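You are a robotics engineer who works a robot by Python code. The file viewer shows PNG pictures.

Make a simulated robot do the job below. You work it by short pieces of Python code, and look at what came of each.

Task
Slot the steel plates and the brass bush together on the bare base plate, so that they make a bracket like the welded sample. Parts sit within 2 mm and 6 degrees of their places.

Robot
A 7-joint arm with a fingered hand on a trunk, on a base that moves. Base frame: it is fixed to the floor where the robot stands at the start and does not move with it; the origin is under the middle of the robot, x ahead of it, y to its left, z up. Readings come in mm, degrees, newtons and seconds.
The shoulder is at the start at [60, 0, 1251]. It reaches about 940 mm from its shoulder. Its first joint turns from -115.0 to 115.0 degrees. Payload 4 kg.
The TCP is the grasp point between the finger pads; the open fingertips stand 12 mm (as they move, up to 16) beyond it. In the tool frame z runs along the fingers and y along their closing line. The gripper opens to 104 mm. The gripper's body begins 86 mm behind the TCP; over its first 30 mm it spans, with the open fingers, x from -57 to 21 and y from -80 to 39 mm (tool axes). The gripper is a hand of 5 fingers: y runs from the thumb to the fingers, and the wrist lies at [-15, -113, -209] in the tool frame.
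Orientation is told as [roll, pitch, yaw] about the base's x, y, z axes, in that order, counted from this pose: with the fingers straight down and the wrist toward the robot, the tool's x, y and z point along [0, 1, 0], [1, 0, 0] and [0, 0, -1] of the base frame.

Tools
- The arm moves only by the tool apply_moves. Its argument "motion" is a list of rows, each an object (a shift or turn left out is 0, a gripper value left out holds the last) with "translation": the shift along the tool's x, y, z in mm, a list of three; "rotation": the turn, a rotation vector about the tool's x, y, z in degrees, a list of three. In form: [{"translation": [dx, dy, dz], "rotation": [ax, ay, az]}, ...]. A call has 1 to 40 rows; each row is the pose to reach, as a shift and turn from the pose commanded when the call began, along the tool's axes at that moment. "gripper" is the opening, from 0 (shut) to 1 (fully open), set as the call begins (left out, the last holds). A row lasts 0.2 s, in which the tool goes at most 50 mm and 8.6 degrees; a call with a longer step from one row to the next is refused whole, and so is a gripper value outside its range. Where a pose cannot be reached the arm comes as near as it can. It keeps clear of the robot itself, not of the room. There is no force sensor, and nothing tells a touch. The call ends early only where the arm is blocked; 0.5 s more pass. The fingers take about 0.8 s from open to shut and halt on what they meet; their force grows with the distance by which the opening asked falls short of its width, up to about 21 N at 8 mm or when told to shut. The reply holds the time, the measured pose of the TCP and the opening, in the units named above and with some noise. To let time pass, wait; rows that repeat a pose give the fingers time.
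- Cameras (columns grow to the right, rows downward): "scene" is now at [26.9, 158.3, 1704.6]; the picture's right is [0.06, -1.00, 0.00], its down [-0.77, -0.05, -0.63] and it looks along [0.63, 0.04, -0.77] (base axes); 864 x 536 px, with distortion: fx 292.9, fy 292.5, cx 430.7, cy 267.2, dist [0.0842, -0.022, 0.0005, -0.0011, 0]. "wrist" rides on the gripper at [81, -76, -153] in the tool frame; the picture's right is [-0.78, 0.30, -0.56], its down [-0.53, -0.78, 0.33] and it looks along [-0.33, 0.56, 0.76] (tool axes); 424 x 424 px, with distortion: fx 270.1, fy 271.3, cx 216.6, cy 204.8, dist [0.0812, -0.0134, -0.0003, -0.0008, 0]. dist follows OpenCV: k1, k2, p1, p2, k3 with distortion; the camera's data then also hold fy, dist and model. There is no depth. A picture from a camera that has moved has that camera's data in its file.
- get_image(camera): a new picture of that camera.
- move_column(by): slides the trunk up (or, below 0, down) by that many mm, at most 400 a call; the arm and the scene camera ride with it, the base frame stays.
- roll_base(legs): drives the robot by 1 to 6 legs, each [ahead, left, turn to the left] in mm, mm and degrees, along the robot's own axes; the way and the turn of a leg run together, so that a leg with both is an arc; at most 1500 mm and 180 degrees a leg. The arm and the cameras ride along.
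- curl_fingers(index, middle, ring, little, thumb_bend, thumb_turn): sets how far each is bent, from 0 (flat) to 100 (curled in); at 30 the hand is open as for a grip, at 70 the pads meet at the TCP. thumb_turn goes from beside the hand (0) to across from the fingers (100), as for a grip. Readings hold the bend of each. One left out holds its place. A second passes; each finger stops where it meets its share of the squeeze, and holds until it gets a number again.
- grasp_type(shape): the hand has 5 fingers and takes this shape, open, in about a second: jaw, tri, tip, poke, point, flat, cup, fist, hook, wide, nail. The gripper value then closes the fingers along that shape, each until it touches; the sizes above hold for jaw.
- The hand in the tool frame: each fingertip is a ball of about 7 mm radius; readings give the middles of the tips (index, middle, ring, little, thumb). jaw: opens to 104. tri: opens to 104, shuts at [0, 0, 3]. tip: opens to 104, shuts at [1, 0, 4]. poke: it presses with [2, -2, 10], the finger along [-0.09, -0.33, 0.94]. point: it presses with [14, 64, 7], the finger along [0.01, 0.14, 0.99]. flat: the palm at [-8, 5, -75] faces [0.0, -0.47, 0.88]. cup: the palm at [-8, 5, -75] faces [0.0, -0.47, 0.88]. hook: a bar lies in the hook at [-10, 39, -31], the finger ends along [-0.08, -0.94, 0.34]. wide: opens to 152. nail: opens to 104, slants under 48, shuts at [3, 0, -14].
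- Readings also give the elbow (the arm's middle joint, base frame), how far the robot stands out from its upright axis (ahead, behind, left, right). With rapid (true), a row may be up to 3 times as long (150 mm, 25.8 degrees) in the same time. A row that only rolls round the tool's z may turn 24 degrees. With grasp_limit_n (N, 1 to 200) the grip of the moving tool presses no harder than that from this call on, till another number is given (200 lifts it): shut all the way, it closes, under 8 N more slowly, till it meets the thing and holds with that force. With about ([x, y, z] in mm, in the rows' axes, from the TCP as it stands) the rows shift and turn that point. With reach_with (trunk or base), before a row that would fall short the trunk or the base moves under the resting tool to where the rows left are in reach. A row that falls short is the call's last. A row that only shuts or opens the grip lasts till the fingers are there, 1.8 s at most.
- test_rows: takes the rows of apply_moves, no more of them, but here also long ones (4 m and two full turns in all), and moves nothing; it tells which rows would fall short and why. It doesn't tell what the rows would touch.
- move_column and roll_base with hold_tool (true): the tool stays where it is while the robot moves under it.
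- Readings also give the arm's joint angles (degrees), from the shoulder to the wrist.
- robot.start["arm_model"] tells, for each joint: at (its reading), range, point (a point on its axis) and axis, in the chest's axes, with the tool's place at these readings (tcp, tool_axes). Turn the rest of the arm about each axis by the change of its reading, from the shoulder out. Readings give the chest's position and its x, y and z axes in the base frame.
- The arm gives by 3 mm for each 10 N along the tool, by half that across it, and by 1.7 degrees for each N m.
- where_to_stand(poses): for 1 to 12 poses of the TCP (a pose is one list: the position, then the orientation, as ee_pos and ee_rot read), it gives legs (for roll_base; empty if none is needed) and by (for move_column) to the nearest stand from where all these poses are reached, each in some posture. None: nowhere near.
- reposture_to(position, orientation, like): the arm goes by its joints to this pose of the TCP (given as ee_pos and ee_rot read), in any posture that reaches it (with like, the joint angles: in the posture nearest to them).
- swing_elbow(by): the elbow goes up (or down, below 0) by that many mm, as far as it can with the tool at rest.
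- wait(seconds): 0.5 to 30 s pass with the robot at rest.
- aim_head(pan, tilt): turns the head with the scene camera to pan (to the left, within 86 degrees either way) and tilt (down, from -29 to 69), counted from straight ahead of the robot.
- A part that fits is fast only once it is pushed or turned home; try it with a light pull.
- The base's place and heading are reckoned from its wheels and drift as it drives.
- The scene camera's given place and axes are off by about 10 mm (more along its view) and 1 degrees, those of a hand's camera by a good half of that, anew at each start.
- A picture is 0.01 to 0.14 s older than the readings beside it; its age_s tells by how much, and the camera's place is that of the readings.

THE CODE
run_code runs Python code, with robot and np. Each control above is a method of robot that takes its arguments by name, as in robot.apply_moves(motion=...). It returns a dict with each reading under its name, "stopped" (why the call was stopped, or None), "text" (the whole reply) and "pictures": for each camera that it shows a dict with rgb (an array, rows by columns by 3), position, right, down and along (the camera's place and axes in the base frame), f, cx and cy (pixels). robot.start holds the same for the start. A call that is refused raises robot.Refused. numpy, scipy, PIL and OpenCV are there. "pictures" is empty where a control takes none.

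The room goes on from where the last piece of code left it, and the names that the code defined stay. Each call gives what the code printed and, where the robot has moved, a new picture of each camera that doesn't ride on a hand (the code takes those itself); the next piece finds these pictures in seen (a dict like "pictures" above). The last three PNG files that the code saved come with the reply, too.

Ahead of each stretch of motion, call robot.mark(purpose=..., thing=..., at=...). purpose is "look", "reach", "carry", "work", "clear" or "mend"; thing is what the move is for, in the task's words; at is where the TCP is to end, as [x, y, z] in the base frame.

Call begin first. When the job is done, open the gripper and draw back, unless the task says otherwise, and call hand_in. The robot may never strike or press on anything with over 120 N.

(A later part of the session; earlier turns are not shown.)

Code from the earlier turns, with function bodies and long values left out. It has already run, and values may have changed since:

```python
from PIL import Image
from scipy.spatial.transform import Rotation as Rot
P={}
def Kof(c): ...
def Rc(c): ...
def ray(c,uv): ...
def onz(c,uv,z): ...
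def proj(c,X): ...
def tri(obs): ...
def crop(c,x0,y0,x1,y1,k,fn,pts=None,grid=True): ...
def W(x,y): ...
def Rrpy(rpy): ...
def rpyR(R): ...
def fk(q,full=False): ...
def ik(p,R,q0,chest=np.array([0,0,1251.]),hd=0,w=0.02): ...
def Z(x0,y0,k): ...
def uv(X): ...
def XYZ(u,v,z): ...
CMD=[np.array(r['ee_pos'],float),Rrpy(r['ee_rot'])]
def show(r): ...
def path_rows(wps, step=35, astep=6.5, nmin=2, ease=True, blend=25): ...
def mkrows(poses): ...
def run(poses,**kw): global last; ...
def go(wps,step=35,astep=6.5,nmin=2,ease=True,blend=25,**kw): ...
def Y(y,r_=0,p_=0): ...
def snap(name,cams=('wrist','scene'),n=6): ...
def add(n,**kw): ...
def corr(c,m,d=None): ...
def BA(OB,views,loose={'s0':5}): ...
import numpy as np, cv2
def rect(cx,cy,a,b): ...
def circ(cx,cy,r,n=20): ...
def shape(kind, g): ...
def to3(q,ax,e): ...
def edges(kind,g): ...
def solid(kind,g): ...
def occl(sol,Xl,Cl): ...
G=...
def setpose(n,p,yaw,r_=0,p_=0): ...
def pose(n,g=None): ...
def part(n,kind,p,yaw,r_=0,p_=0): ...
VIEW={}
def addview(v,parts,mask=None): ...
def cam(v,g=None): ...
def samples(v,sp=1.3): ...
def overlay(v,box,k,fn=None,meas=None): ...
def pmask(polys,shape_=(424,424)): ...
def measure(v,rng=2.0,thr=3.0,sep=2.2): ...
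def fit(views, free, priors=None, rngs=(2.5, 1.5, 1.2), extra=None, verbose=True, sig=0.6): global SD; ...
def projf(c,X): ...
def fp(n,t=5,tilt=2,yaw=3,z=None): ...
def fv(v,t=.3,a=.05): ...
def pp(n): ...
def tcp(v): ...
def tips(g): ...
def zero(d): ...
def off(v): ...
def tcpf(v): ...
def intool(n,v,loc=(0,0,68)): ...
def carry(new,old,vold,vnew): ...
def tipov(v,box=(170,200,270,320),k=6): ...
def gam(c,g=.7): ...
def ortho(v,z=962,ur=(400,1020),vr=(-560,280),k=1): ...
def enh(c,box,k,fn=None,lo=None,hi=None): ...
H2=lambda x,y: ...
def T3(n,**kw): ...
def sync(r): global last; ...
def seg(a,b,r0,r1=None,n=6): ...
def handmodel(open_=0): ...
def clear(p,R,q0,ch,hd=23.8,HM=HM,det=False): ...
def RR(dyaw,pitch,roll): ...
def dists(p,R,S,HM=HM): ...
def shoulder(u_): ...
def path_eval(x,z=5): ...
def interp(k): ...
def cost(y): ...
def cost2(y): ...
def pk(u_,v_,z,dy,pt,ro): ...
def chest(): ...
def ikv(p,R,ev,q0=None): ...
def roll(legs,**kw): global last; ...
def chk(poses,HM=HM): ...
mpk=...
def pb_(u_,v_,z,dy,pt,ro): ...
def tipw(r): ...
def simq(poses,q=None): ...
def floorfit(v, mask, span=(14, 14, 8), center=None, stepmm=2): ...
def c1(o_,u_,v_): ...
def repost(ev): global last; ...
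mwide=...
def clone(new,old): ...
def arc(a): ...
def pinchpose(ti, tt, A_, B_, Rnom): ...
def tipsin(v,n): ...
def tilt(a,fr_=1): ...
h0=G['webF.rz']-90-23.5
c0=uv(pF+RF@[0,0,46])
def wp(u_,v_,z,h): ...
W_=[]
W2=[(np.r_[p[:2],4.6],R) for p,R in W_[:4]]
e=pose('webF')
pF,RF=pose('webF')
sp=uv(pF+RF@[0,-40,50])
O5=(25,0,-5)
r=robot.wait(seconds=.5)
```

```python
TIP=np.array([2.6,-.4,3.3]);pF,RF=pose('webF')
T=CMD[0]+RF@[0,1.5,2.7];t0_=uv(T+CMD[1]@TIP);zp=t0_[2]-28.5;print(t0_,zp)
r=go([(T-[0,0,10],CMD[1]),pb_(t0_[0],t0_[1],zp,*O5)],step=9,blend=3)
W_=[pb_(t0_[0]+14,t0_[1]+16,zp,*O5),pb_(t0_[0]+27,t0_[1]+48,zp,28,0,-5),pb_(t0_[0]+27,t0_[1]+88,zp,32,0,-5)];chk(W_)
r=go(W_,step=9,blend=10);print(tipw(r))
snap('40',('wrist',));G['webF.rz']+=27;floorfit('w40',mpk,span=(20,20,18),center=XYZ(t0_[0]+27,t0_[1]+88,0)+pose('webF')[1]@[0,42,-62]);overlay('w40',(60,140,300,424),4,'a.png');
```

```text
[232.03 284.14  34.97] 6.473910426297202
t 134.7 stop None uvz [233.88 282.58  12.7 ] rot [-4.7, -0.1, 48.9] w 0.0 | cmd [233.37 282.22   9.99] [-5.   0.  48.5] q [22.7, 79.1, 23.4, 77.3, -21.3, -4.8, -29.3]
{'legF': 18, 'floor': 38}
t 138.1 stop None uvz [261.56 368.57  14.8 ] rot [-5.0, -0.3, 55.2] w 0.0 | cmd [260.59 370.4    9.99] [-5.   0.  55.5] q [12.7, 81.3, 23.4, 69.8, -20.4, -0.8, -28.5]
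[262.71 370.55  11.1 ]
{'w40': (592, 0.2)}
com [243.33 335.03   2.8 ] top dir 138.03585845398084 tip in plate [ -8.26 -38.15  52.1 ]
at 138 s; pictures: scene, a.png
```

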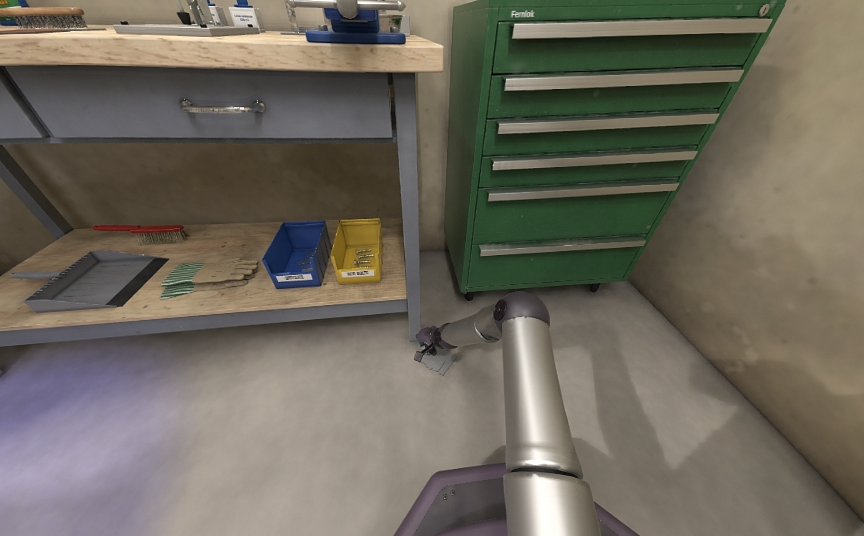

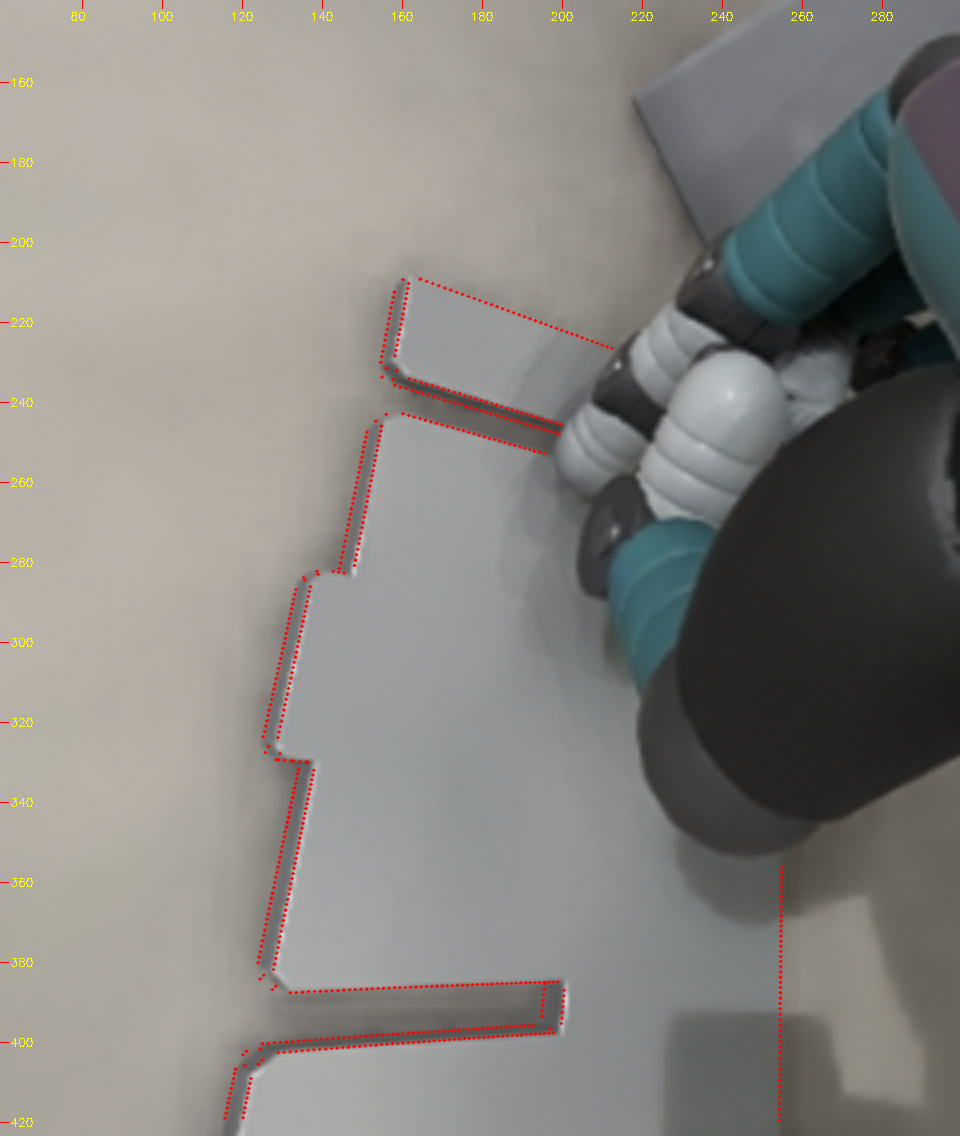

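```python
W_=[pb_(250,400,zp,46,0,-5),pb_(243,446,zp,72,0,-5)];ps=path_rows(W_,step=9,astep=4,blend=10);chk(ps);print(simq(ps)[0])
r=run(ps);print(tipw(r))
snap('41',('wrist',));G['webF.rz']+=40;floorfit('w41',mpk,span=(16,16,15),center=XYZ(243,446,0)+pose('webF')[1]@[0,39,-53]);overlay('w41',(60,140,300,424),4,'a.png');
```

```text
{'legF': 8, 'floor': 38}
[ 20.3  97.3  55.9  55.7 -37.1  30.9 -69.3]
t 141.6 stop None uvz [246.1  445.63  12.1 ] rot [-5.0, -0.1, 95.4] w 0.0 | cmd [245.31 445.67   9.99] [-5.   0.  95.5] q [20.6, 96.5, 55.4, 56.7, -36.4, 30.4, -69.1]
[244.73 446.19   9.56]
{'w41': (147, 0.65)}
com [248.9  407.05   2.8 ] top dir 172.88477522170572 tip in plate [ -6.71 -38.37  54.43]
at 142 s; pictures: scene, a.png
```

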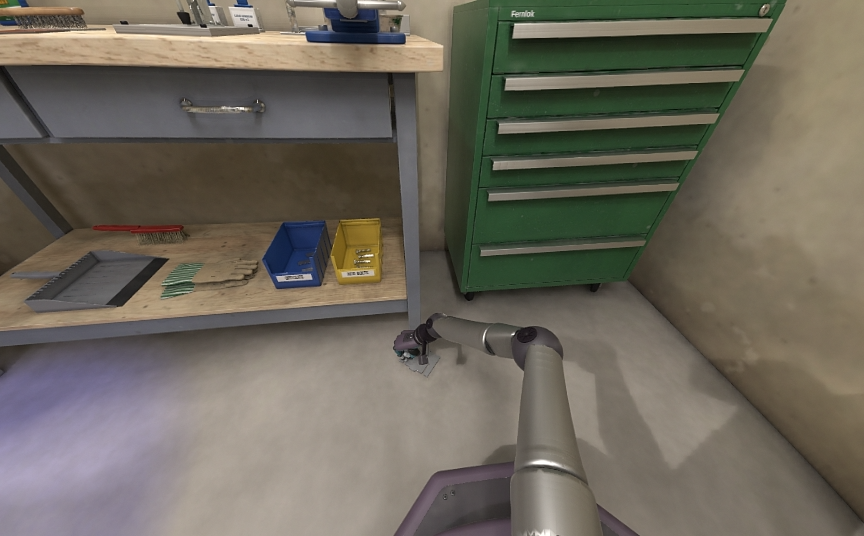

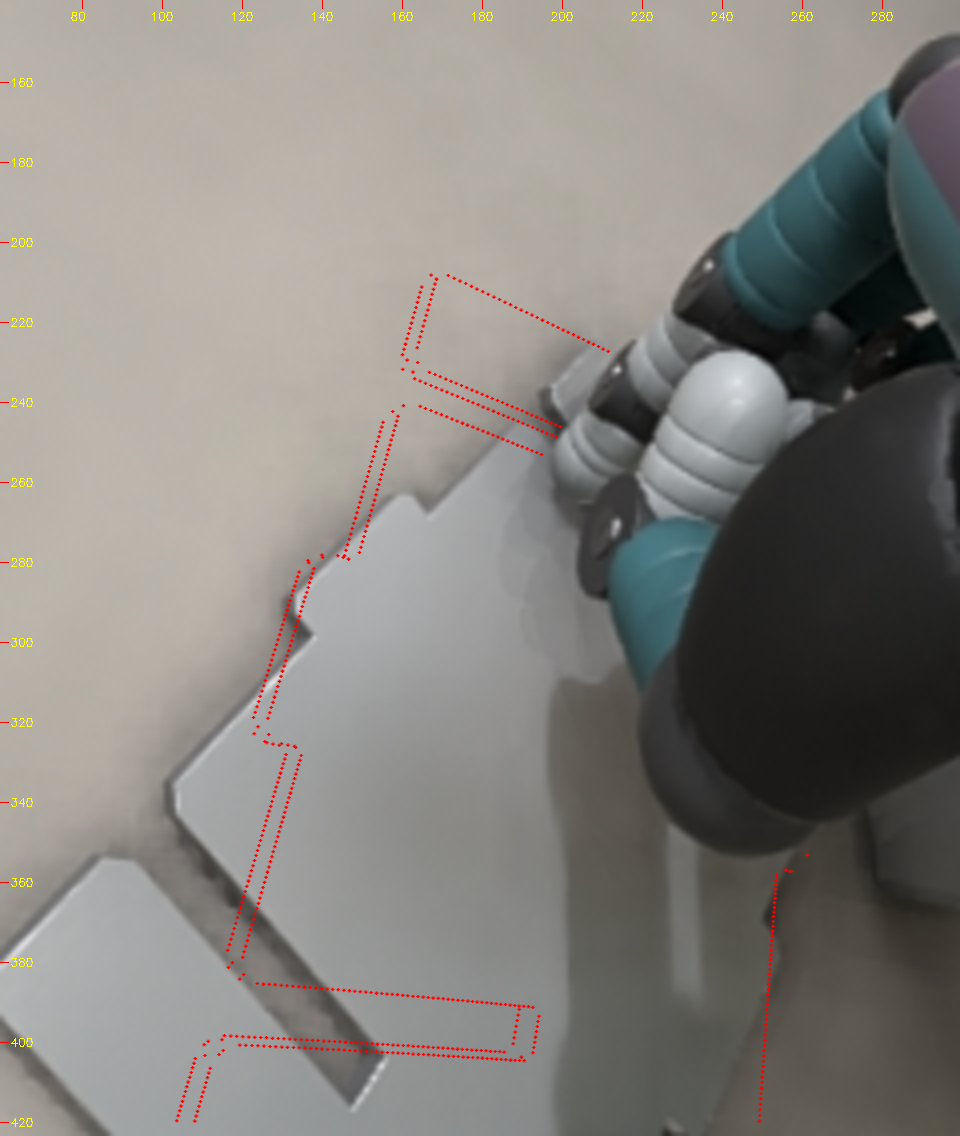

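```python
def init2(v,pa,la,pb2,lb):
    A_,B_=onz(cam(v),[pa,pb2],5.3);ang=np.degrees(np.arctan2(*(B_-A_)[[1,0]]));R_=Rot.from_euler('xyz',[0,90,0],degrees=True).as_matrix();d=R_@(np.r_[0,lb]-np.r_[0,la])
    rz=ang-np.degrees(np.arctan2(d[1],d[0]));setpose('webF',[0,0,2.8],rz,0,90);p=A_-pose('webF')[1]@np.r_[0,la];G['webF.x'],G['webF.y']=p[:2]
init2('w41',(138,298.5),(12,90),(167,268),(-12,90));floorfit('w41',mpk,span=(4,4,4.5));overlay('w41',(60,140,300,424),3,'a.png');
print('leg',uv(onz(cam('w40'),[(218,165)],0)))
```

```text
{'w41': (375, 0.23)}
com [244.71 395.17   2.8 ] top dir 141.32425168167222 tip in plate [ -8.31 -39.13  77.12]
leg [[323.2  423.24   0.  ]]
at 142 s; pictures: a.png
```

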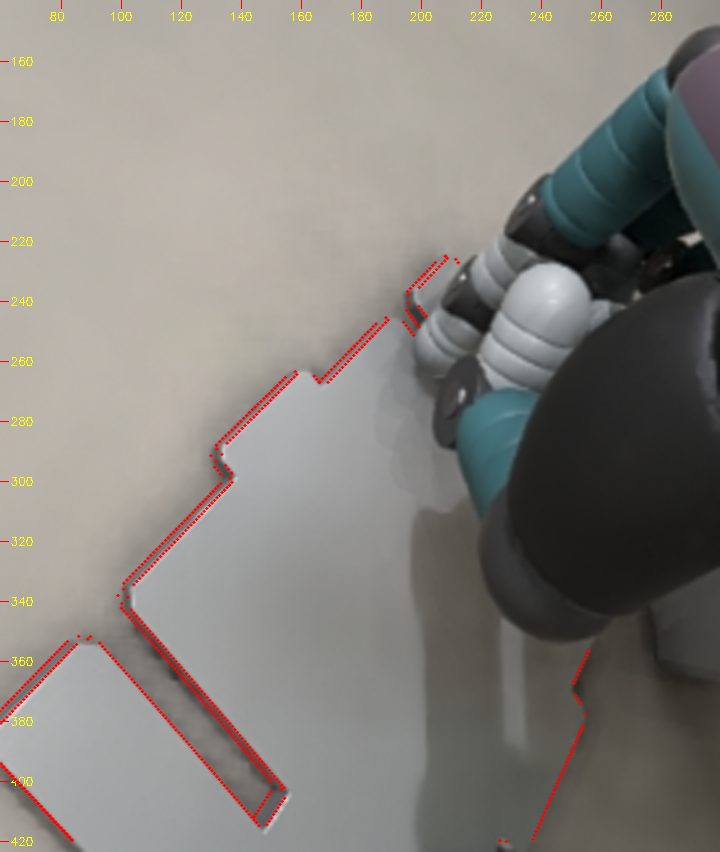

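```python
robot.mark(purpose='mend',thing='wedge the thumbnail under the steel web plate',at=XYZ(190,385,45).tolist())
r=go([(CMD[0]+[0,0,22],CMD[1]),(XYZ(190,385,45),RR(-5,0,0))],step=25,astep=7.5,blend=8);print(uv(np.array(r['elbow'])))
r=robot.grasp_type(shape='nail');r=run([(CMD[0],CMD[1])],gripper=.36);r=robot.wait(seconds=.5);last=r;print(r['fingertips'],r['bend'],r['gripper_width'])
snap('42')
enh(P['w42'],(0,0,424,424),2,'b.png');enh(P['w42'],(160,170,300,360),6,'a.png');enh(P['s42'],(390,300,480,400),10,'c.png');
```

```text
t 145.1 stop None uvz [189.52 385.72  44.2 ] rot [0.2, 0.1, 18.4] w 0.0 | cmd [190. 385.  45.] [ 0.   0.  18.5] q [-13.9, 67.9, -4.2, 91.7, 25.1, -16.5, -7.8]
[-51.14 374.67 582.3 ]
t 147.9 stop None uvz [189.47 385.85  44.2 ] rot [0.2, 0.1, 18.4] w 36.7 | cmd [190. 385.  45.] [ 0.   0.  18.5] q [-14.0, 67.9, -4.3, 91.6, 25.2, -16.4, -7.9]
[[1.9, 25.5, -13.7], [-9.4, -3.9, -46.3], [-24.5, -7.2, -55.1], [-36.6, -7.8, -61.9], [0.6, -26.3, -15.4]] [66.0, 93.0, 95.0, 96.0, 46.0, 100.0] 36.7
at 148 s; pictures: scene, b.png, a.png, c.png
```

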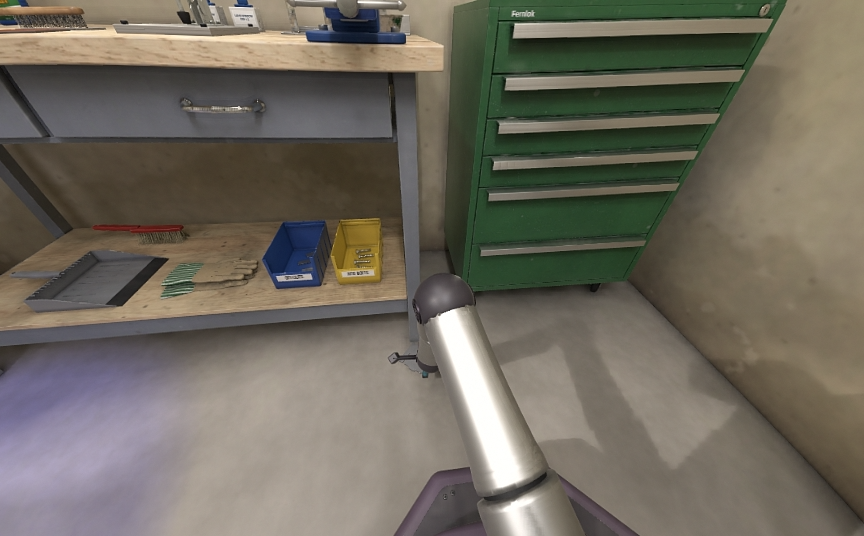

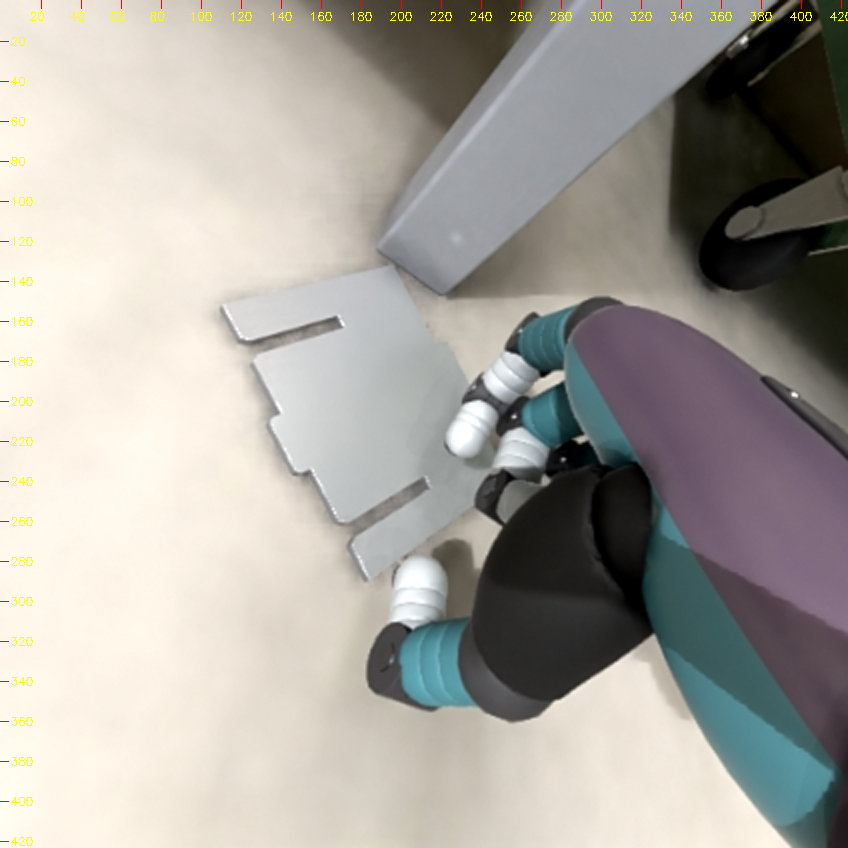

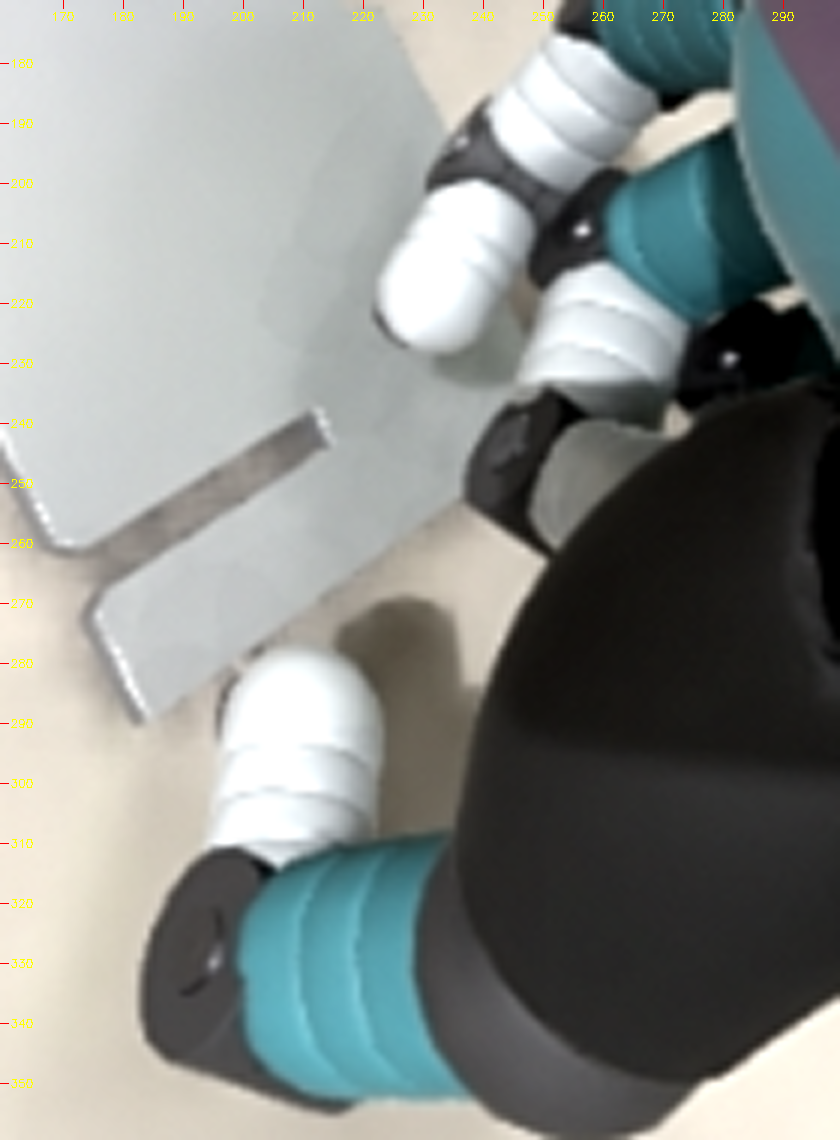

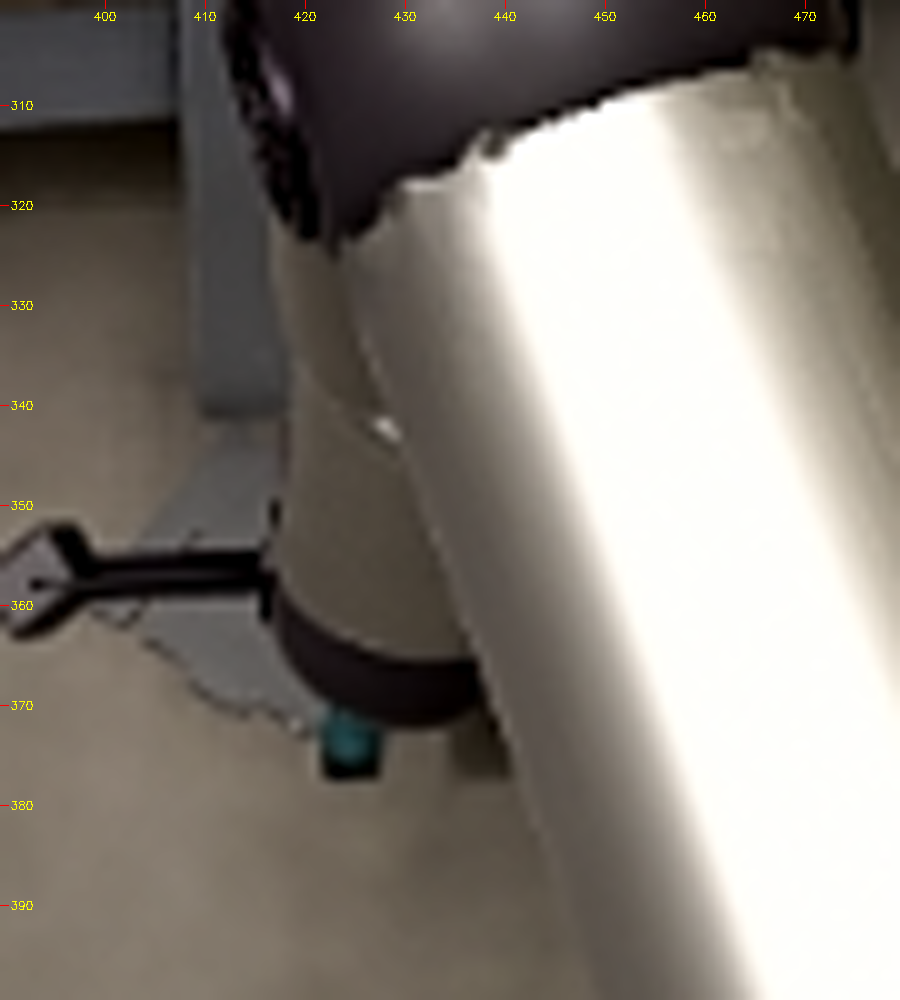

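```python
def ontool(v,px,x):
    c=cam(v);p,R=tcpf(v);o=R.T@(c['position']-p);d=R.T@ray(c,[px])[0];return o+d*(x-o[0])/d[0]
for v,L_ in[('w42',[((193.5,328),8),((210,290.5),.6),((196,288),6),((237,193.5),7),((232,218),1.9),((222.5,222),6)]),('w34',[((184,370),8),((171,378),0),((157,394),5),((175,399.5),-5)]),('w26',[((160,395),5),((178,397),-5),((173,381),-1),((183,357),7)])]:
    addview(v,VIEW.get(v,{'parts':['webF']})['parts'],VIEW.get(v,{}).get('mask'))
    print(v,P[v]['rd']['fingertips'][4],[ontool(v,px,x).round(1).tolist() for px,x in L_])
mnail=pmask([[(220,220),(232,188),(255,155),(300,145),(424,190),(424,424),(380,424),(320,320),(262,362),(200,358),(181,340),(183,315),(194,305),(195,278),(215,274),(226,290),(238,285),(235,240),(246,228),(228,231)]])
floorfit('w42',mnail,span=(4,4,3));print('leg',uv(onz(cam('w42'),[W(376,250),W(446,296)],0)))
overlay('w42',(90,110,300,360),4,'a.png');
```

```text
w42 [0.6, -26.3, -15.4] [[8.0, -49.9, -22.8], [0.6, -26.5, -13.3], [6.0, -26.7, -5.8], [7.0, 41.1, -18.1], [1.9, 24.9, -13.1], [6.0, 20.1, -9.6]]
w34 [0.6, -70.0, -3.8] [[8.0, -67.3, -26.9], [0.0, -70.9, -1.7], [5.0, -78.7, -3.1], [-5.0, -78.2, -3.6]]
w26 [-1.0, -68.9, -1.5] [[5.0, -78.5, -6.5], [-5.0, -76.8, -5.7], [-1.0, -71.8, -2.9], [7.0, -62.4, -20.2]]
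{'w42': (387, 0.15)}
com [244.75 396.52   2.8 ] top dir 141.24846901959043 tip in plate [-56.69  28.58  59.37]
leg [[323.73 425.01   0.  ]
 [325.62 381.15   0.  ]]
at 148 s; pictures: a.png
```

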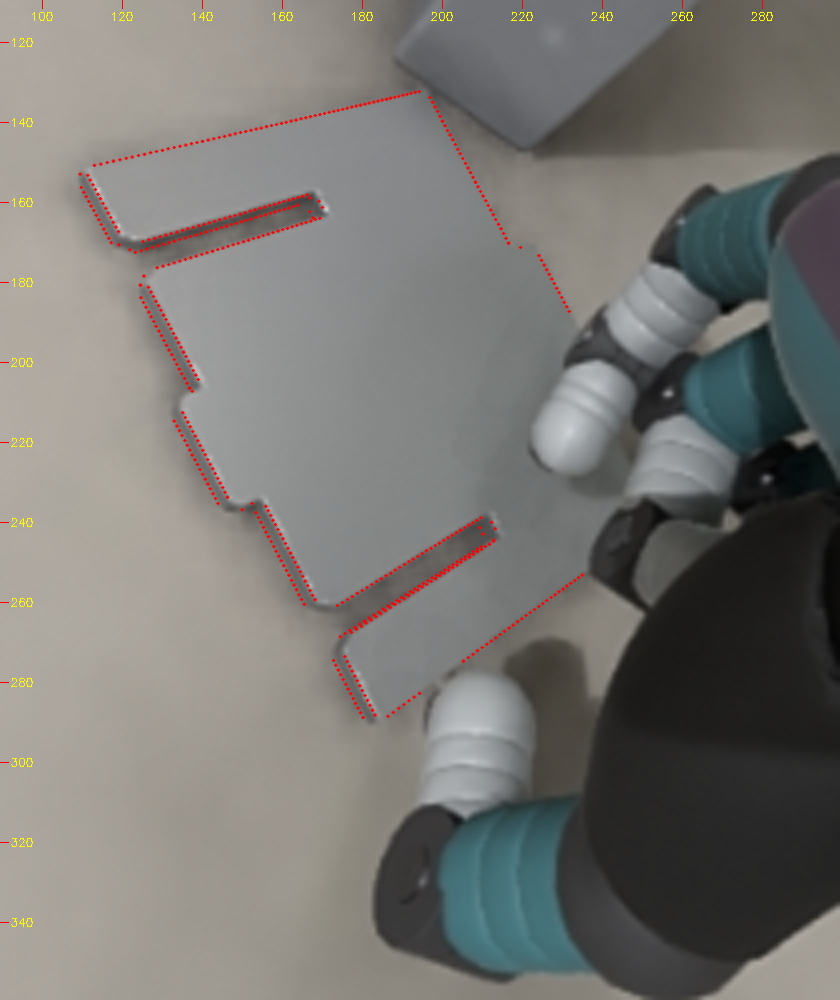

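```python
pF,RF=pose('webF');sp=uv(pF+RF@[0,39,77]);print(sp);O6=(0,0,-3);zp=6.5
robot.mark(purpose='mend',thing='square the steel web plate to the bench leg',at=XYZ(sp[0],sp[1],10).tolist())
r=robot.grasp_type(shape='poke');last=r
r=go([pb_(sp[0],sp[1],28,*O6),pb_(sp[0],sp[1],zp,*O6)],step=10,blend=5);print(tipw(r))
d1=np.array([np.cos(np.radians(240)),np.sin(np.radians(240))]);d2=np.array([np.cos(np.radians(258)),np.sin(np.radians(258))])
e1=sp[:2]+25*d1;e2=e1+65*d2
r=go([pb_(*e1,zp,*O6),pb_(*e2,zp,*O6)],step=10,blend=10);print(tipw(r))
snap('43',('wrist',));G['webF.rz']+=33;floorfit('w43',mpk,span=(14,14,18),center=XYZ(*e2,0)-pose('webF')[1]@[0,40,77]);overlay('w43',(60,100,300,424),3,'a.png');
```

```text
[194.6  386.76   2.8 ]
t 151.6 stop None uvz [197.51 385.52  14.7 ] rot [-2.6, -0.5, 23.7] w 0.2 | cmd [195.   384.34   9.93] [-3.   0.  23.5] q [-13.7, 73.0, -4.1, 87.1, 21.4, -17.4, -9.9]
[194.51 388.42  12.74]
t 154.4 stop None uvz [171.76 304.24  16.7 ] rot [-2.3, -0.6, 23.8] w 0.2 | cmd [168.99 299.11   9.93] [-3.   0.  23.5] q [1.5, 71.2, 1.9, 94.2, 6.0, -23.2, -9.1]
[171.69 305.81  13.43]
{'w43': (542, 0.21)}
com [209.99 343.98   2.8 ] top dir 169.5812104966752 tip in plate [-10.76  45.95  74.39]
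at 154 s; pictures: scene, a.png
```

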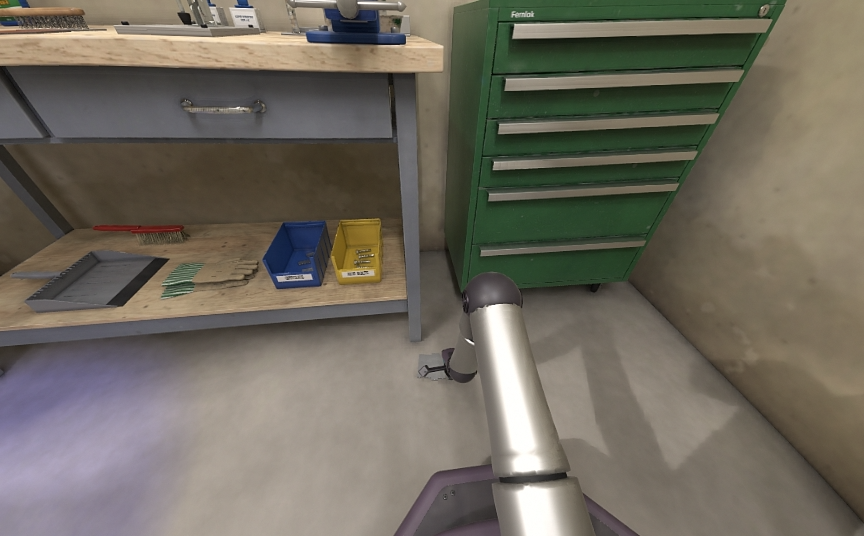

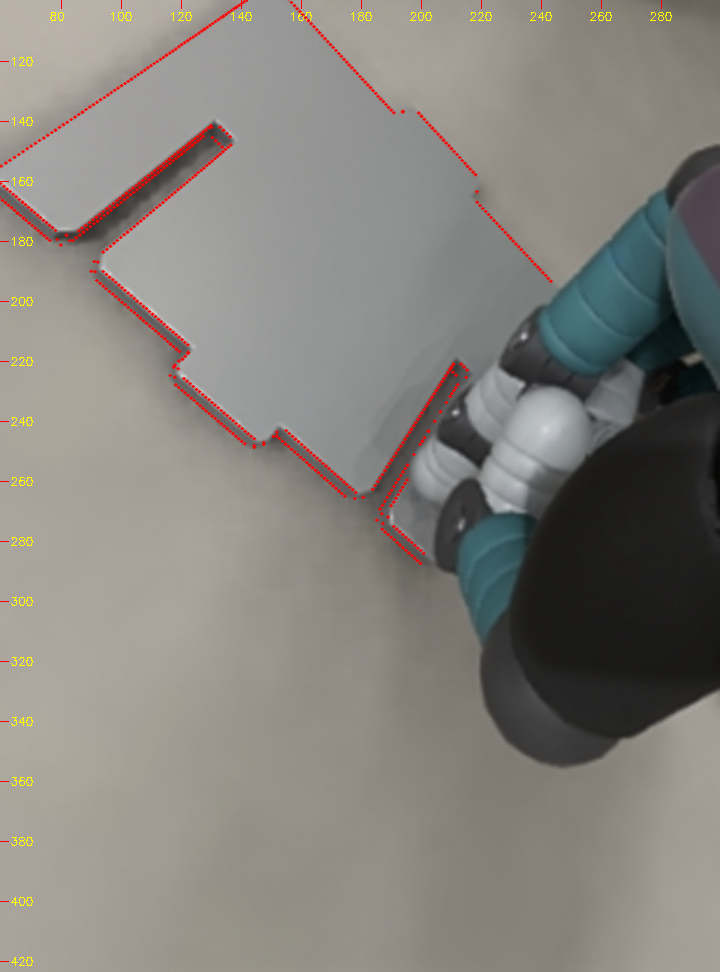

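```python
pF,RF=pose('webF');sp=uv(pF+RF@[0,-39,49.5]);print(sp);t0_=uv(CMD[0]+CMD[1]@TIP);O7=(20,0,-5)
e2=sp[:2]+[2,65]
robot.mark(purpose='mend',thing='square the steel web plate to the bench leg',at=XYZ(*e2,10).tolist())
r=go([pb_(t0_[0]+2,t0_[1]+4,26,*O6),pb_(sp[0],sp[1],26,*O7),pb_(sp[0],sp[1],7.0,*O7)],step=16,blend=5);print(tipw(r))
r=go([pb_(*e2,7.0,*O7)],step=10);print(tipw(r))
snap('44',('wrist',));floorfit('w44',mpk,span=(12,12,9),center=XYZ(*e2,0)-pose('webF')[1]@[0,-42,52]);overlay('w44',(60,100,300,424),3,'a.png');
```

```text
[211.64 383.33   2.8 ]
t 157.0 stop None uvz [213.9  383.84  13.9 ] rot [-4.5, -0.2, 43.4] w 0.2 | cmd [212.8  381.3   10.51] [-5.   0.  43.5] q [-0.9, 74.3, 7.1, 83.2, -5.5, -14.2, -15.2]
[210.19 385.6   11.35]
t 159.3 stop None uvz [215.89 444.59  14.7 ] rot [-4.8, -0.4, 43.4] w 0.2 | cmd [214.8  446.3   10.51] [-5.   0.  43.5] q [-12.0, 74.7, 2.0, 80.6, 3.4, -13.0, -13.2]
[215.38 446.65  11.11]
{'w44': (445, 0.17)}
com [213.14 406.73   2.8 ] top dir 168.0714228068937 tip in plate [ -9.46 -39.94  50.23]
at 159 s; pictures: scene, a.png
```

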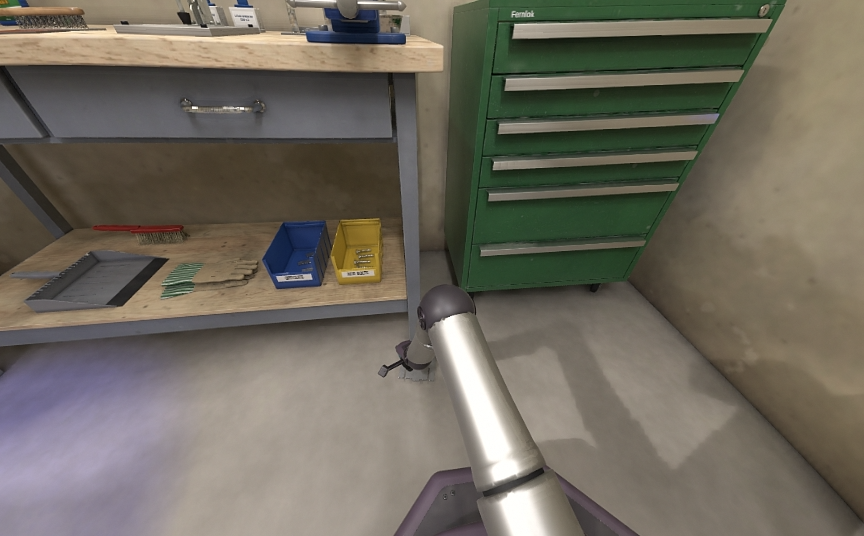

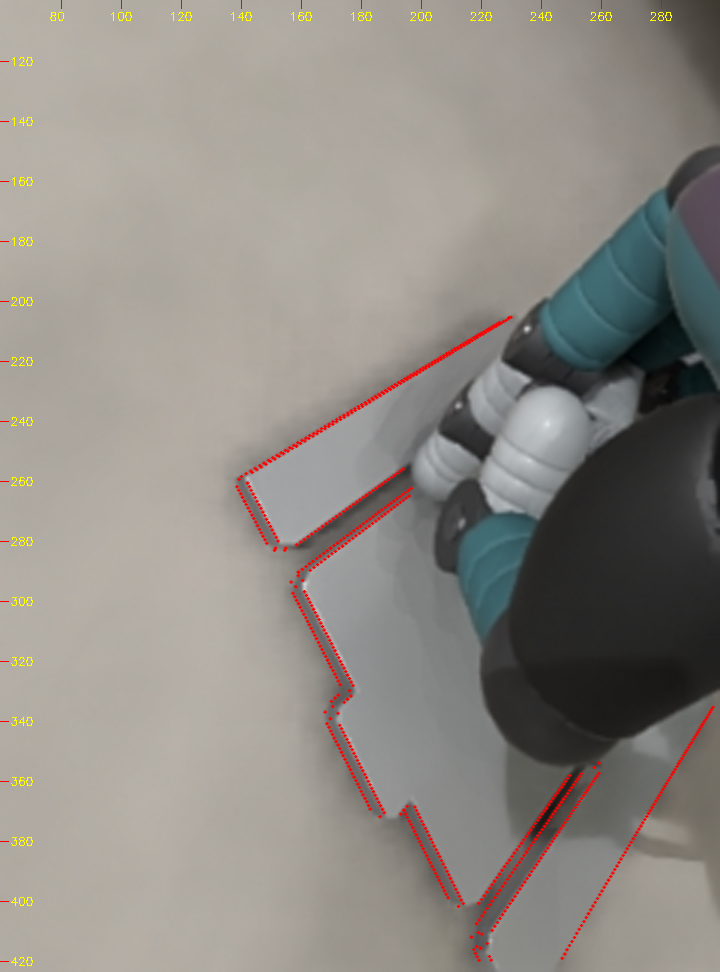

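```python
NE=np.array([.6,-19,-3.])
def nl(u_,v_,z,h,pt): R=RR(h,pt,0);return XYZ(u_,v_,z)-R@NE,R
pF,RF=pose('webF');s0_=uv(pF+RF@[0,3,108]);print(s0_)
robot.mark(purpose='mend',thing='wedge the thumbnail under the steel web plate',at=nl(s0_[0],s0_[1],0,-10,-10)[0].tolist())
r=go([(CMD[0]+[0,0,18],CMD[1]),nl(s0_[0],s0_[1],30,-10,-10)],step=22,blend=6)
r=robot.grasp_type(shape='nail');r=run([(CMD[0],CMD[1])],gripper=.36)
r=go([nl(s0_[0],s0_[1],3,-10,-10)],step=10);print(r['fingertips'])
snap('45',('wrist',));floorfit('w45',mnail,span=(4,4,3));print(tipsin('w45','webF'))
Image.fromarray(np.hstack([enh(P['w45'],(140,200,280,370),6),overlay('w45',(140,200,280,370),6)])).save('a.png')
```

```text
[149.9  417.03   2.8 ]
t 161.4 stop None uvz [167.23 413.95  28.8 ] rot [0.2, -9.9, 13.7] w 0.2 | cmd [168.73 413.1   30.34] [  0.  -10.   13.5] q [-21.7, 71.9, -4.0, 96.6, 33.5, -35.1, -3.9]
t 164.1 stop None uvz [167.36 414.    28.9 ] rot [0.2, -9.9, 13.8] w 36.8 | cmd [168.73 413.1   30.34] [  0.  -10.   13.5] q [-21.8, 71.9, -4.1, 96.6, 33.5, -35.1, -4.0]
t 165.3 stop None uvz [168.21 414.18   2.1 ] rot [0.2, -9.9, 13.8] w 36.8 | cmd [168.73 413.1    3.34] [  0.  -10.   13.5] q [-21.5, 76.1, -3.7, 93.5, 33.0, -36.3, -3.3]
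[[2.3, 25.0, -13.9], [-9.0, -4.7, -46.5], [-25.5, -7.1, -55.1], [-35.6, -8.2, -60.8], [2.5, -26.2, -15.1]]
{'w45': (395, 0.21)}
com [214.22 409.26   2.8 ] top dir 167.366446476589 tip in plate [-20.12   2.81  68.74]
[[-20.12   2.81  68.74]
 [-47.16  15.83 102.97]
 [-55.22  32.5  105.99]
 [-12.55   5.11 119.34]]
at 165 s; pictures: scene, a.png
```

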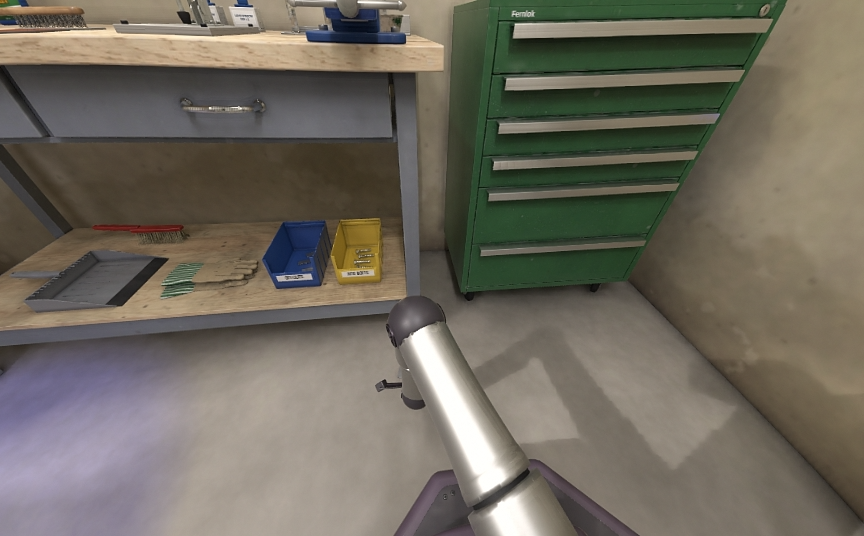

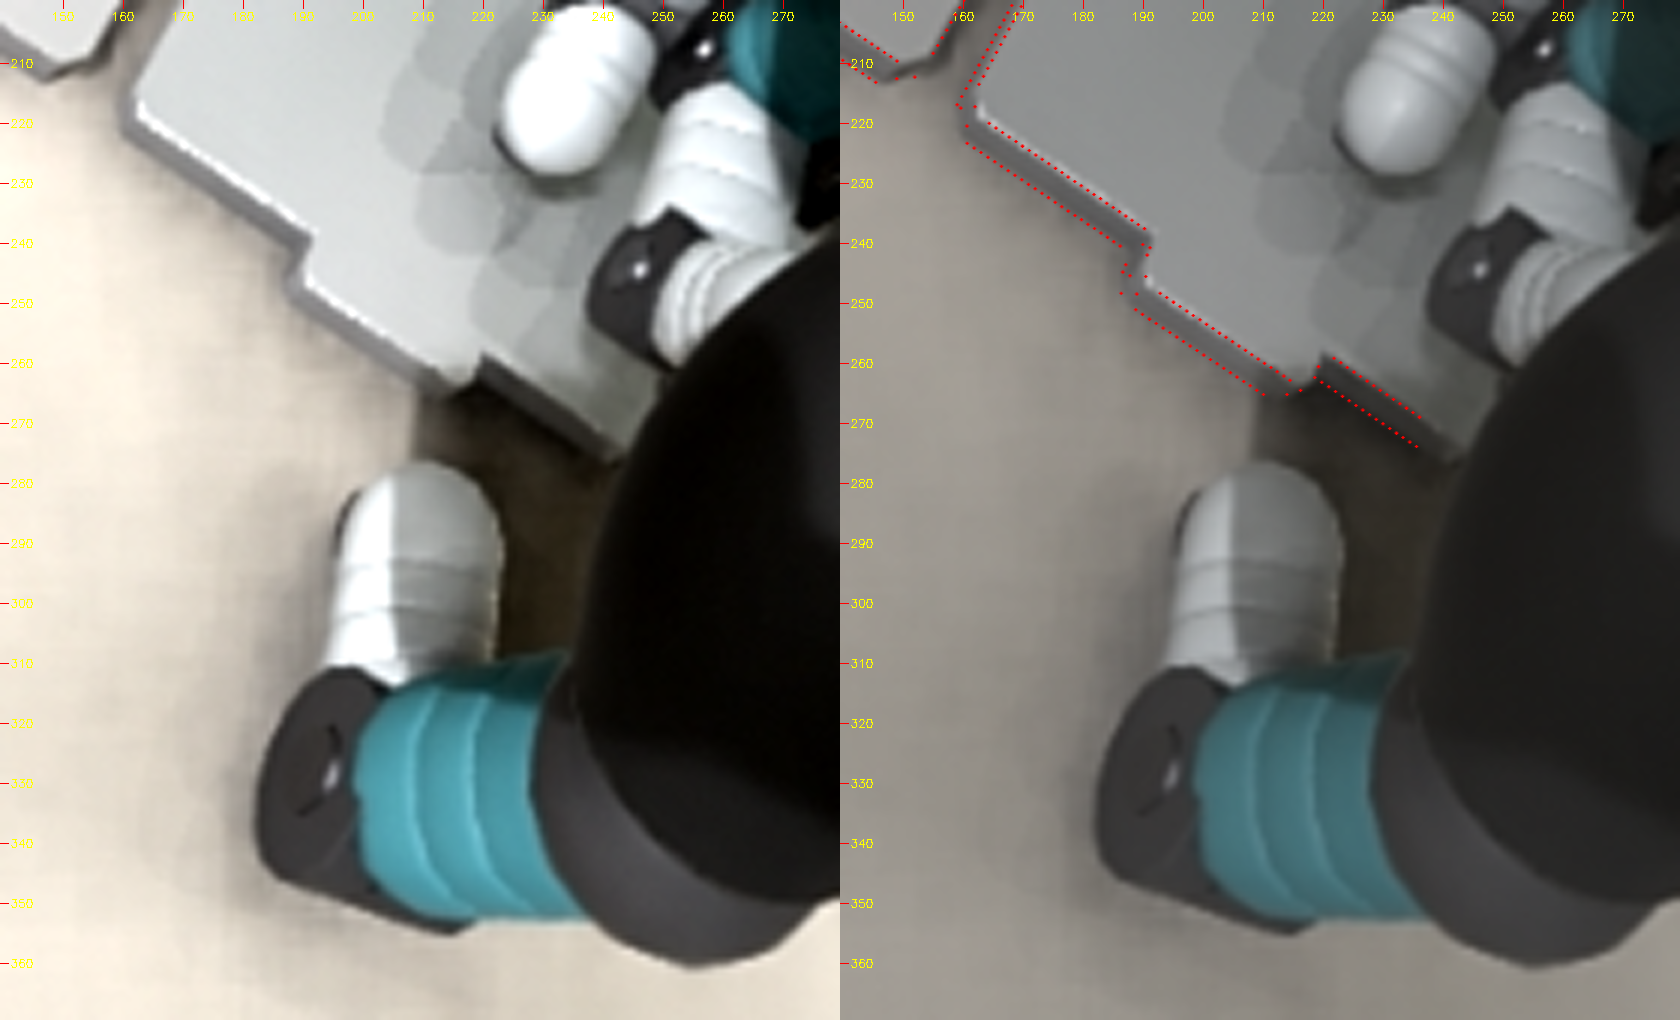

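```python
r=go([nl(s0_[0]+4,s0_[1]+.5,-4.5,-10,-10)],step=4);print(r['fingertips'])
snap('46',('wrist',));floorfit('w46',mnail,span=(2,2,0));print(tipsin('w46','webF'))
r=go([nl(200,407,-4.0,-5,-10)],step=8);print(r['fingertips'])
snap('47',('wrist',));floorfit('w47',mnail,span=(10,10,9),center=pose('webF')[0]+XYZ(33,-7,0));print(tipsin('w47','webF'))
Image.fromarray(np.hstack([enh(P['w46'],(140,200,280,370),6),overlay('w47',(140,200,280,370),6)])).save('a.png')
```

```text
t 166.2 stop None uvz [171.28 413.72  -2.9 ] rot [0.2, -9.8, 13.8] w 37.2 | cmd [172.73 413.6   -4.16] [  0.  -10.   13.5] q [-21.4, 77.2, -3.8, 92.1, 33.1, -35.8, -3.5]
[[2.3, 25.0, -13.9], [-9.0, -4.7, -46.5], [-25.5, -7.1, -55.1], [-35.6, -8.2, -60.8], [1.0, -25.5, -14.5]]
{'w46': (384, 0.22)}
com [214.91 410.1    2.8 ] top dir 167.48458344676536 tip in plate [-14.36   2.    65.75]
[[-14.36   2.    65.75]
 [-41.45  15.07  99.92]
 [-49.5   31.75 102.91]
 [ -6.41   5.8  115.5 ]]
t 168.3 stop None uvz [216.89 405.77  -1.8 ] rot [0.1, -9.6, 18.7] w 37.5 | cmd [219.11 404.73  -3.66] [  0.  -10.   18.5] q [-17.2, 78.5, -4.2, 84.5, 25.4, -29.4, -4.6]
[[2.3, 25.0, -13.9], [-9.0, -4.7, -46.5], [-25.5, -7.1, -55.1], [-35.6, -8.2, -60.8], [1.6, -27.5, -14.8]]
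{'w47': (339, 0.23)}
com [244.82 407.16   2.8 ] top dir 171.48290270242583 tip in plate [-14.23   0.68  50.47]
[[-14.23   0.68  50.47]
 [-41.39  14.15  84.42]
 [-49.46  30.86  87.19]
 [ -6.33   4.63 102.23]]
at 168 s; pictures: scene, a.png
```

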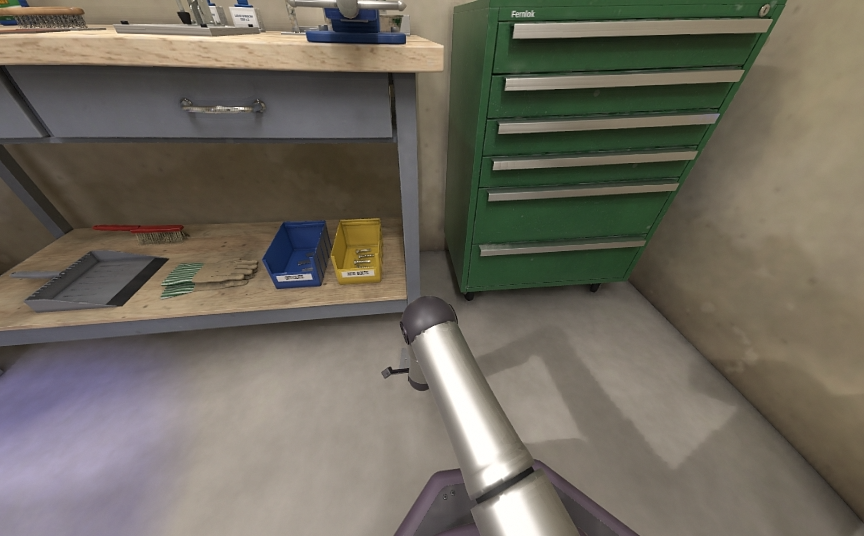

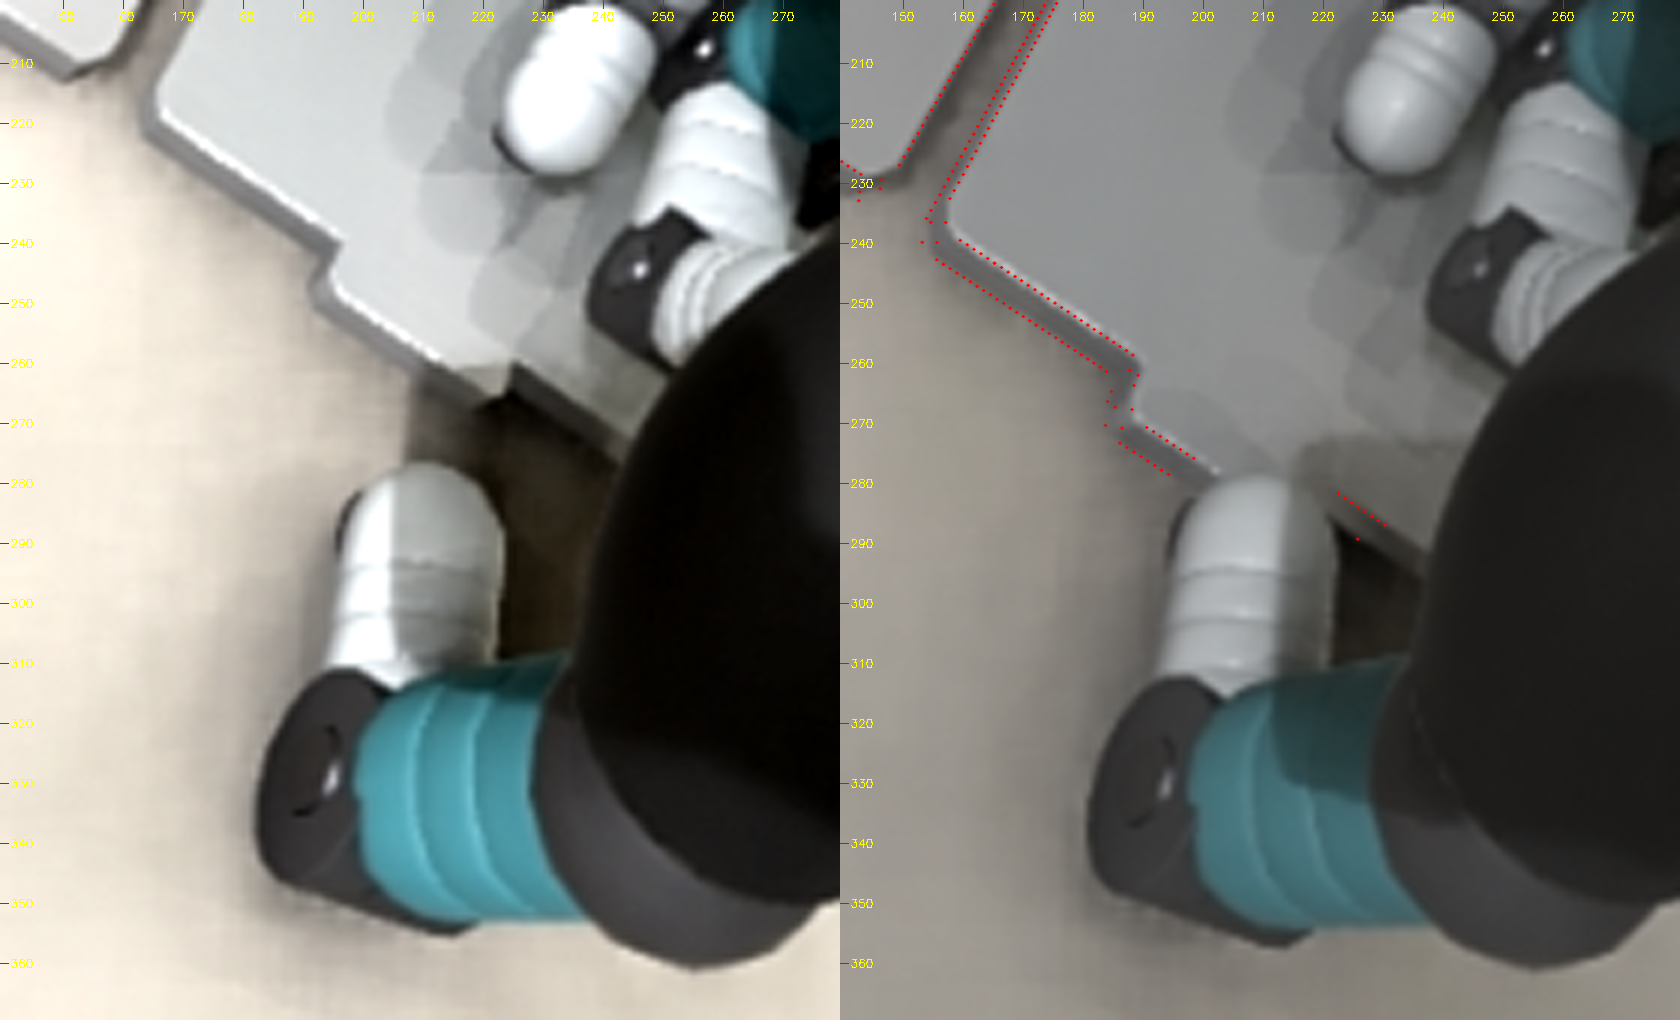

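```python
r=go([nl(234,403.5,-4.0,-1,-10)],step=6);print(r['fingertips'],r['bend'])
snap('48',('wrist',));floorfit('w48',mnail,span=(8,8,9),center=pose('webF')[0]+XYZ(28,-3,0));print(tipsin('w48','webF'))
Image.fromarray(np.hstack([enh(P['w48'],(140,200,280,370),6),overlay('w48',(140,200,280,370),6)])).save('a.png');enh(P['w48'],(0,0,424,424),2,'b.png');
```

```text
t 170.4 stop None uvz [245.39 403.85  -1.4 ] rot [0.1, -8.9, 22.6] w 39.6 | cmd [253.22 402.56  -3.66] [  0.  -10.   22.5] q [-13.7, 79.7, -3.1, 78.7, 18.8, -24.3, -5.0]
[[2.3, 25.0, -13.9], [-9.0, -4.7, -46.5], [-25.5, -7.1, -55.1], [-35.6, -8.2, -60.8], [2.7, -29.9, -14.3]] [67.0, 93.0, 95.0, 96.0, 41.0, 100.0]
{'w48': (286, 0.18)}
com [268.77 404.15   2.8 ] top dir 175.20888692425459 tip in plate [-13.91  -0.35  46.19]
[[-13.91  -0.35  46.19]
 [-41.58  13.3   79.67]
 [-49.67  30.03  82.24]
 [ -5.94   2.89 100.42]]
at 170 s; pictures: scene, a.png, b.png
```

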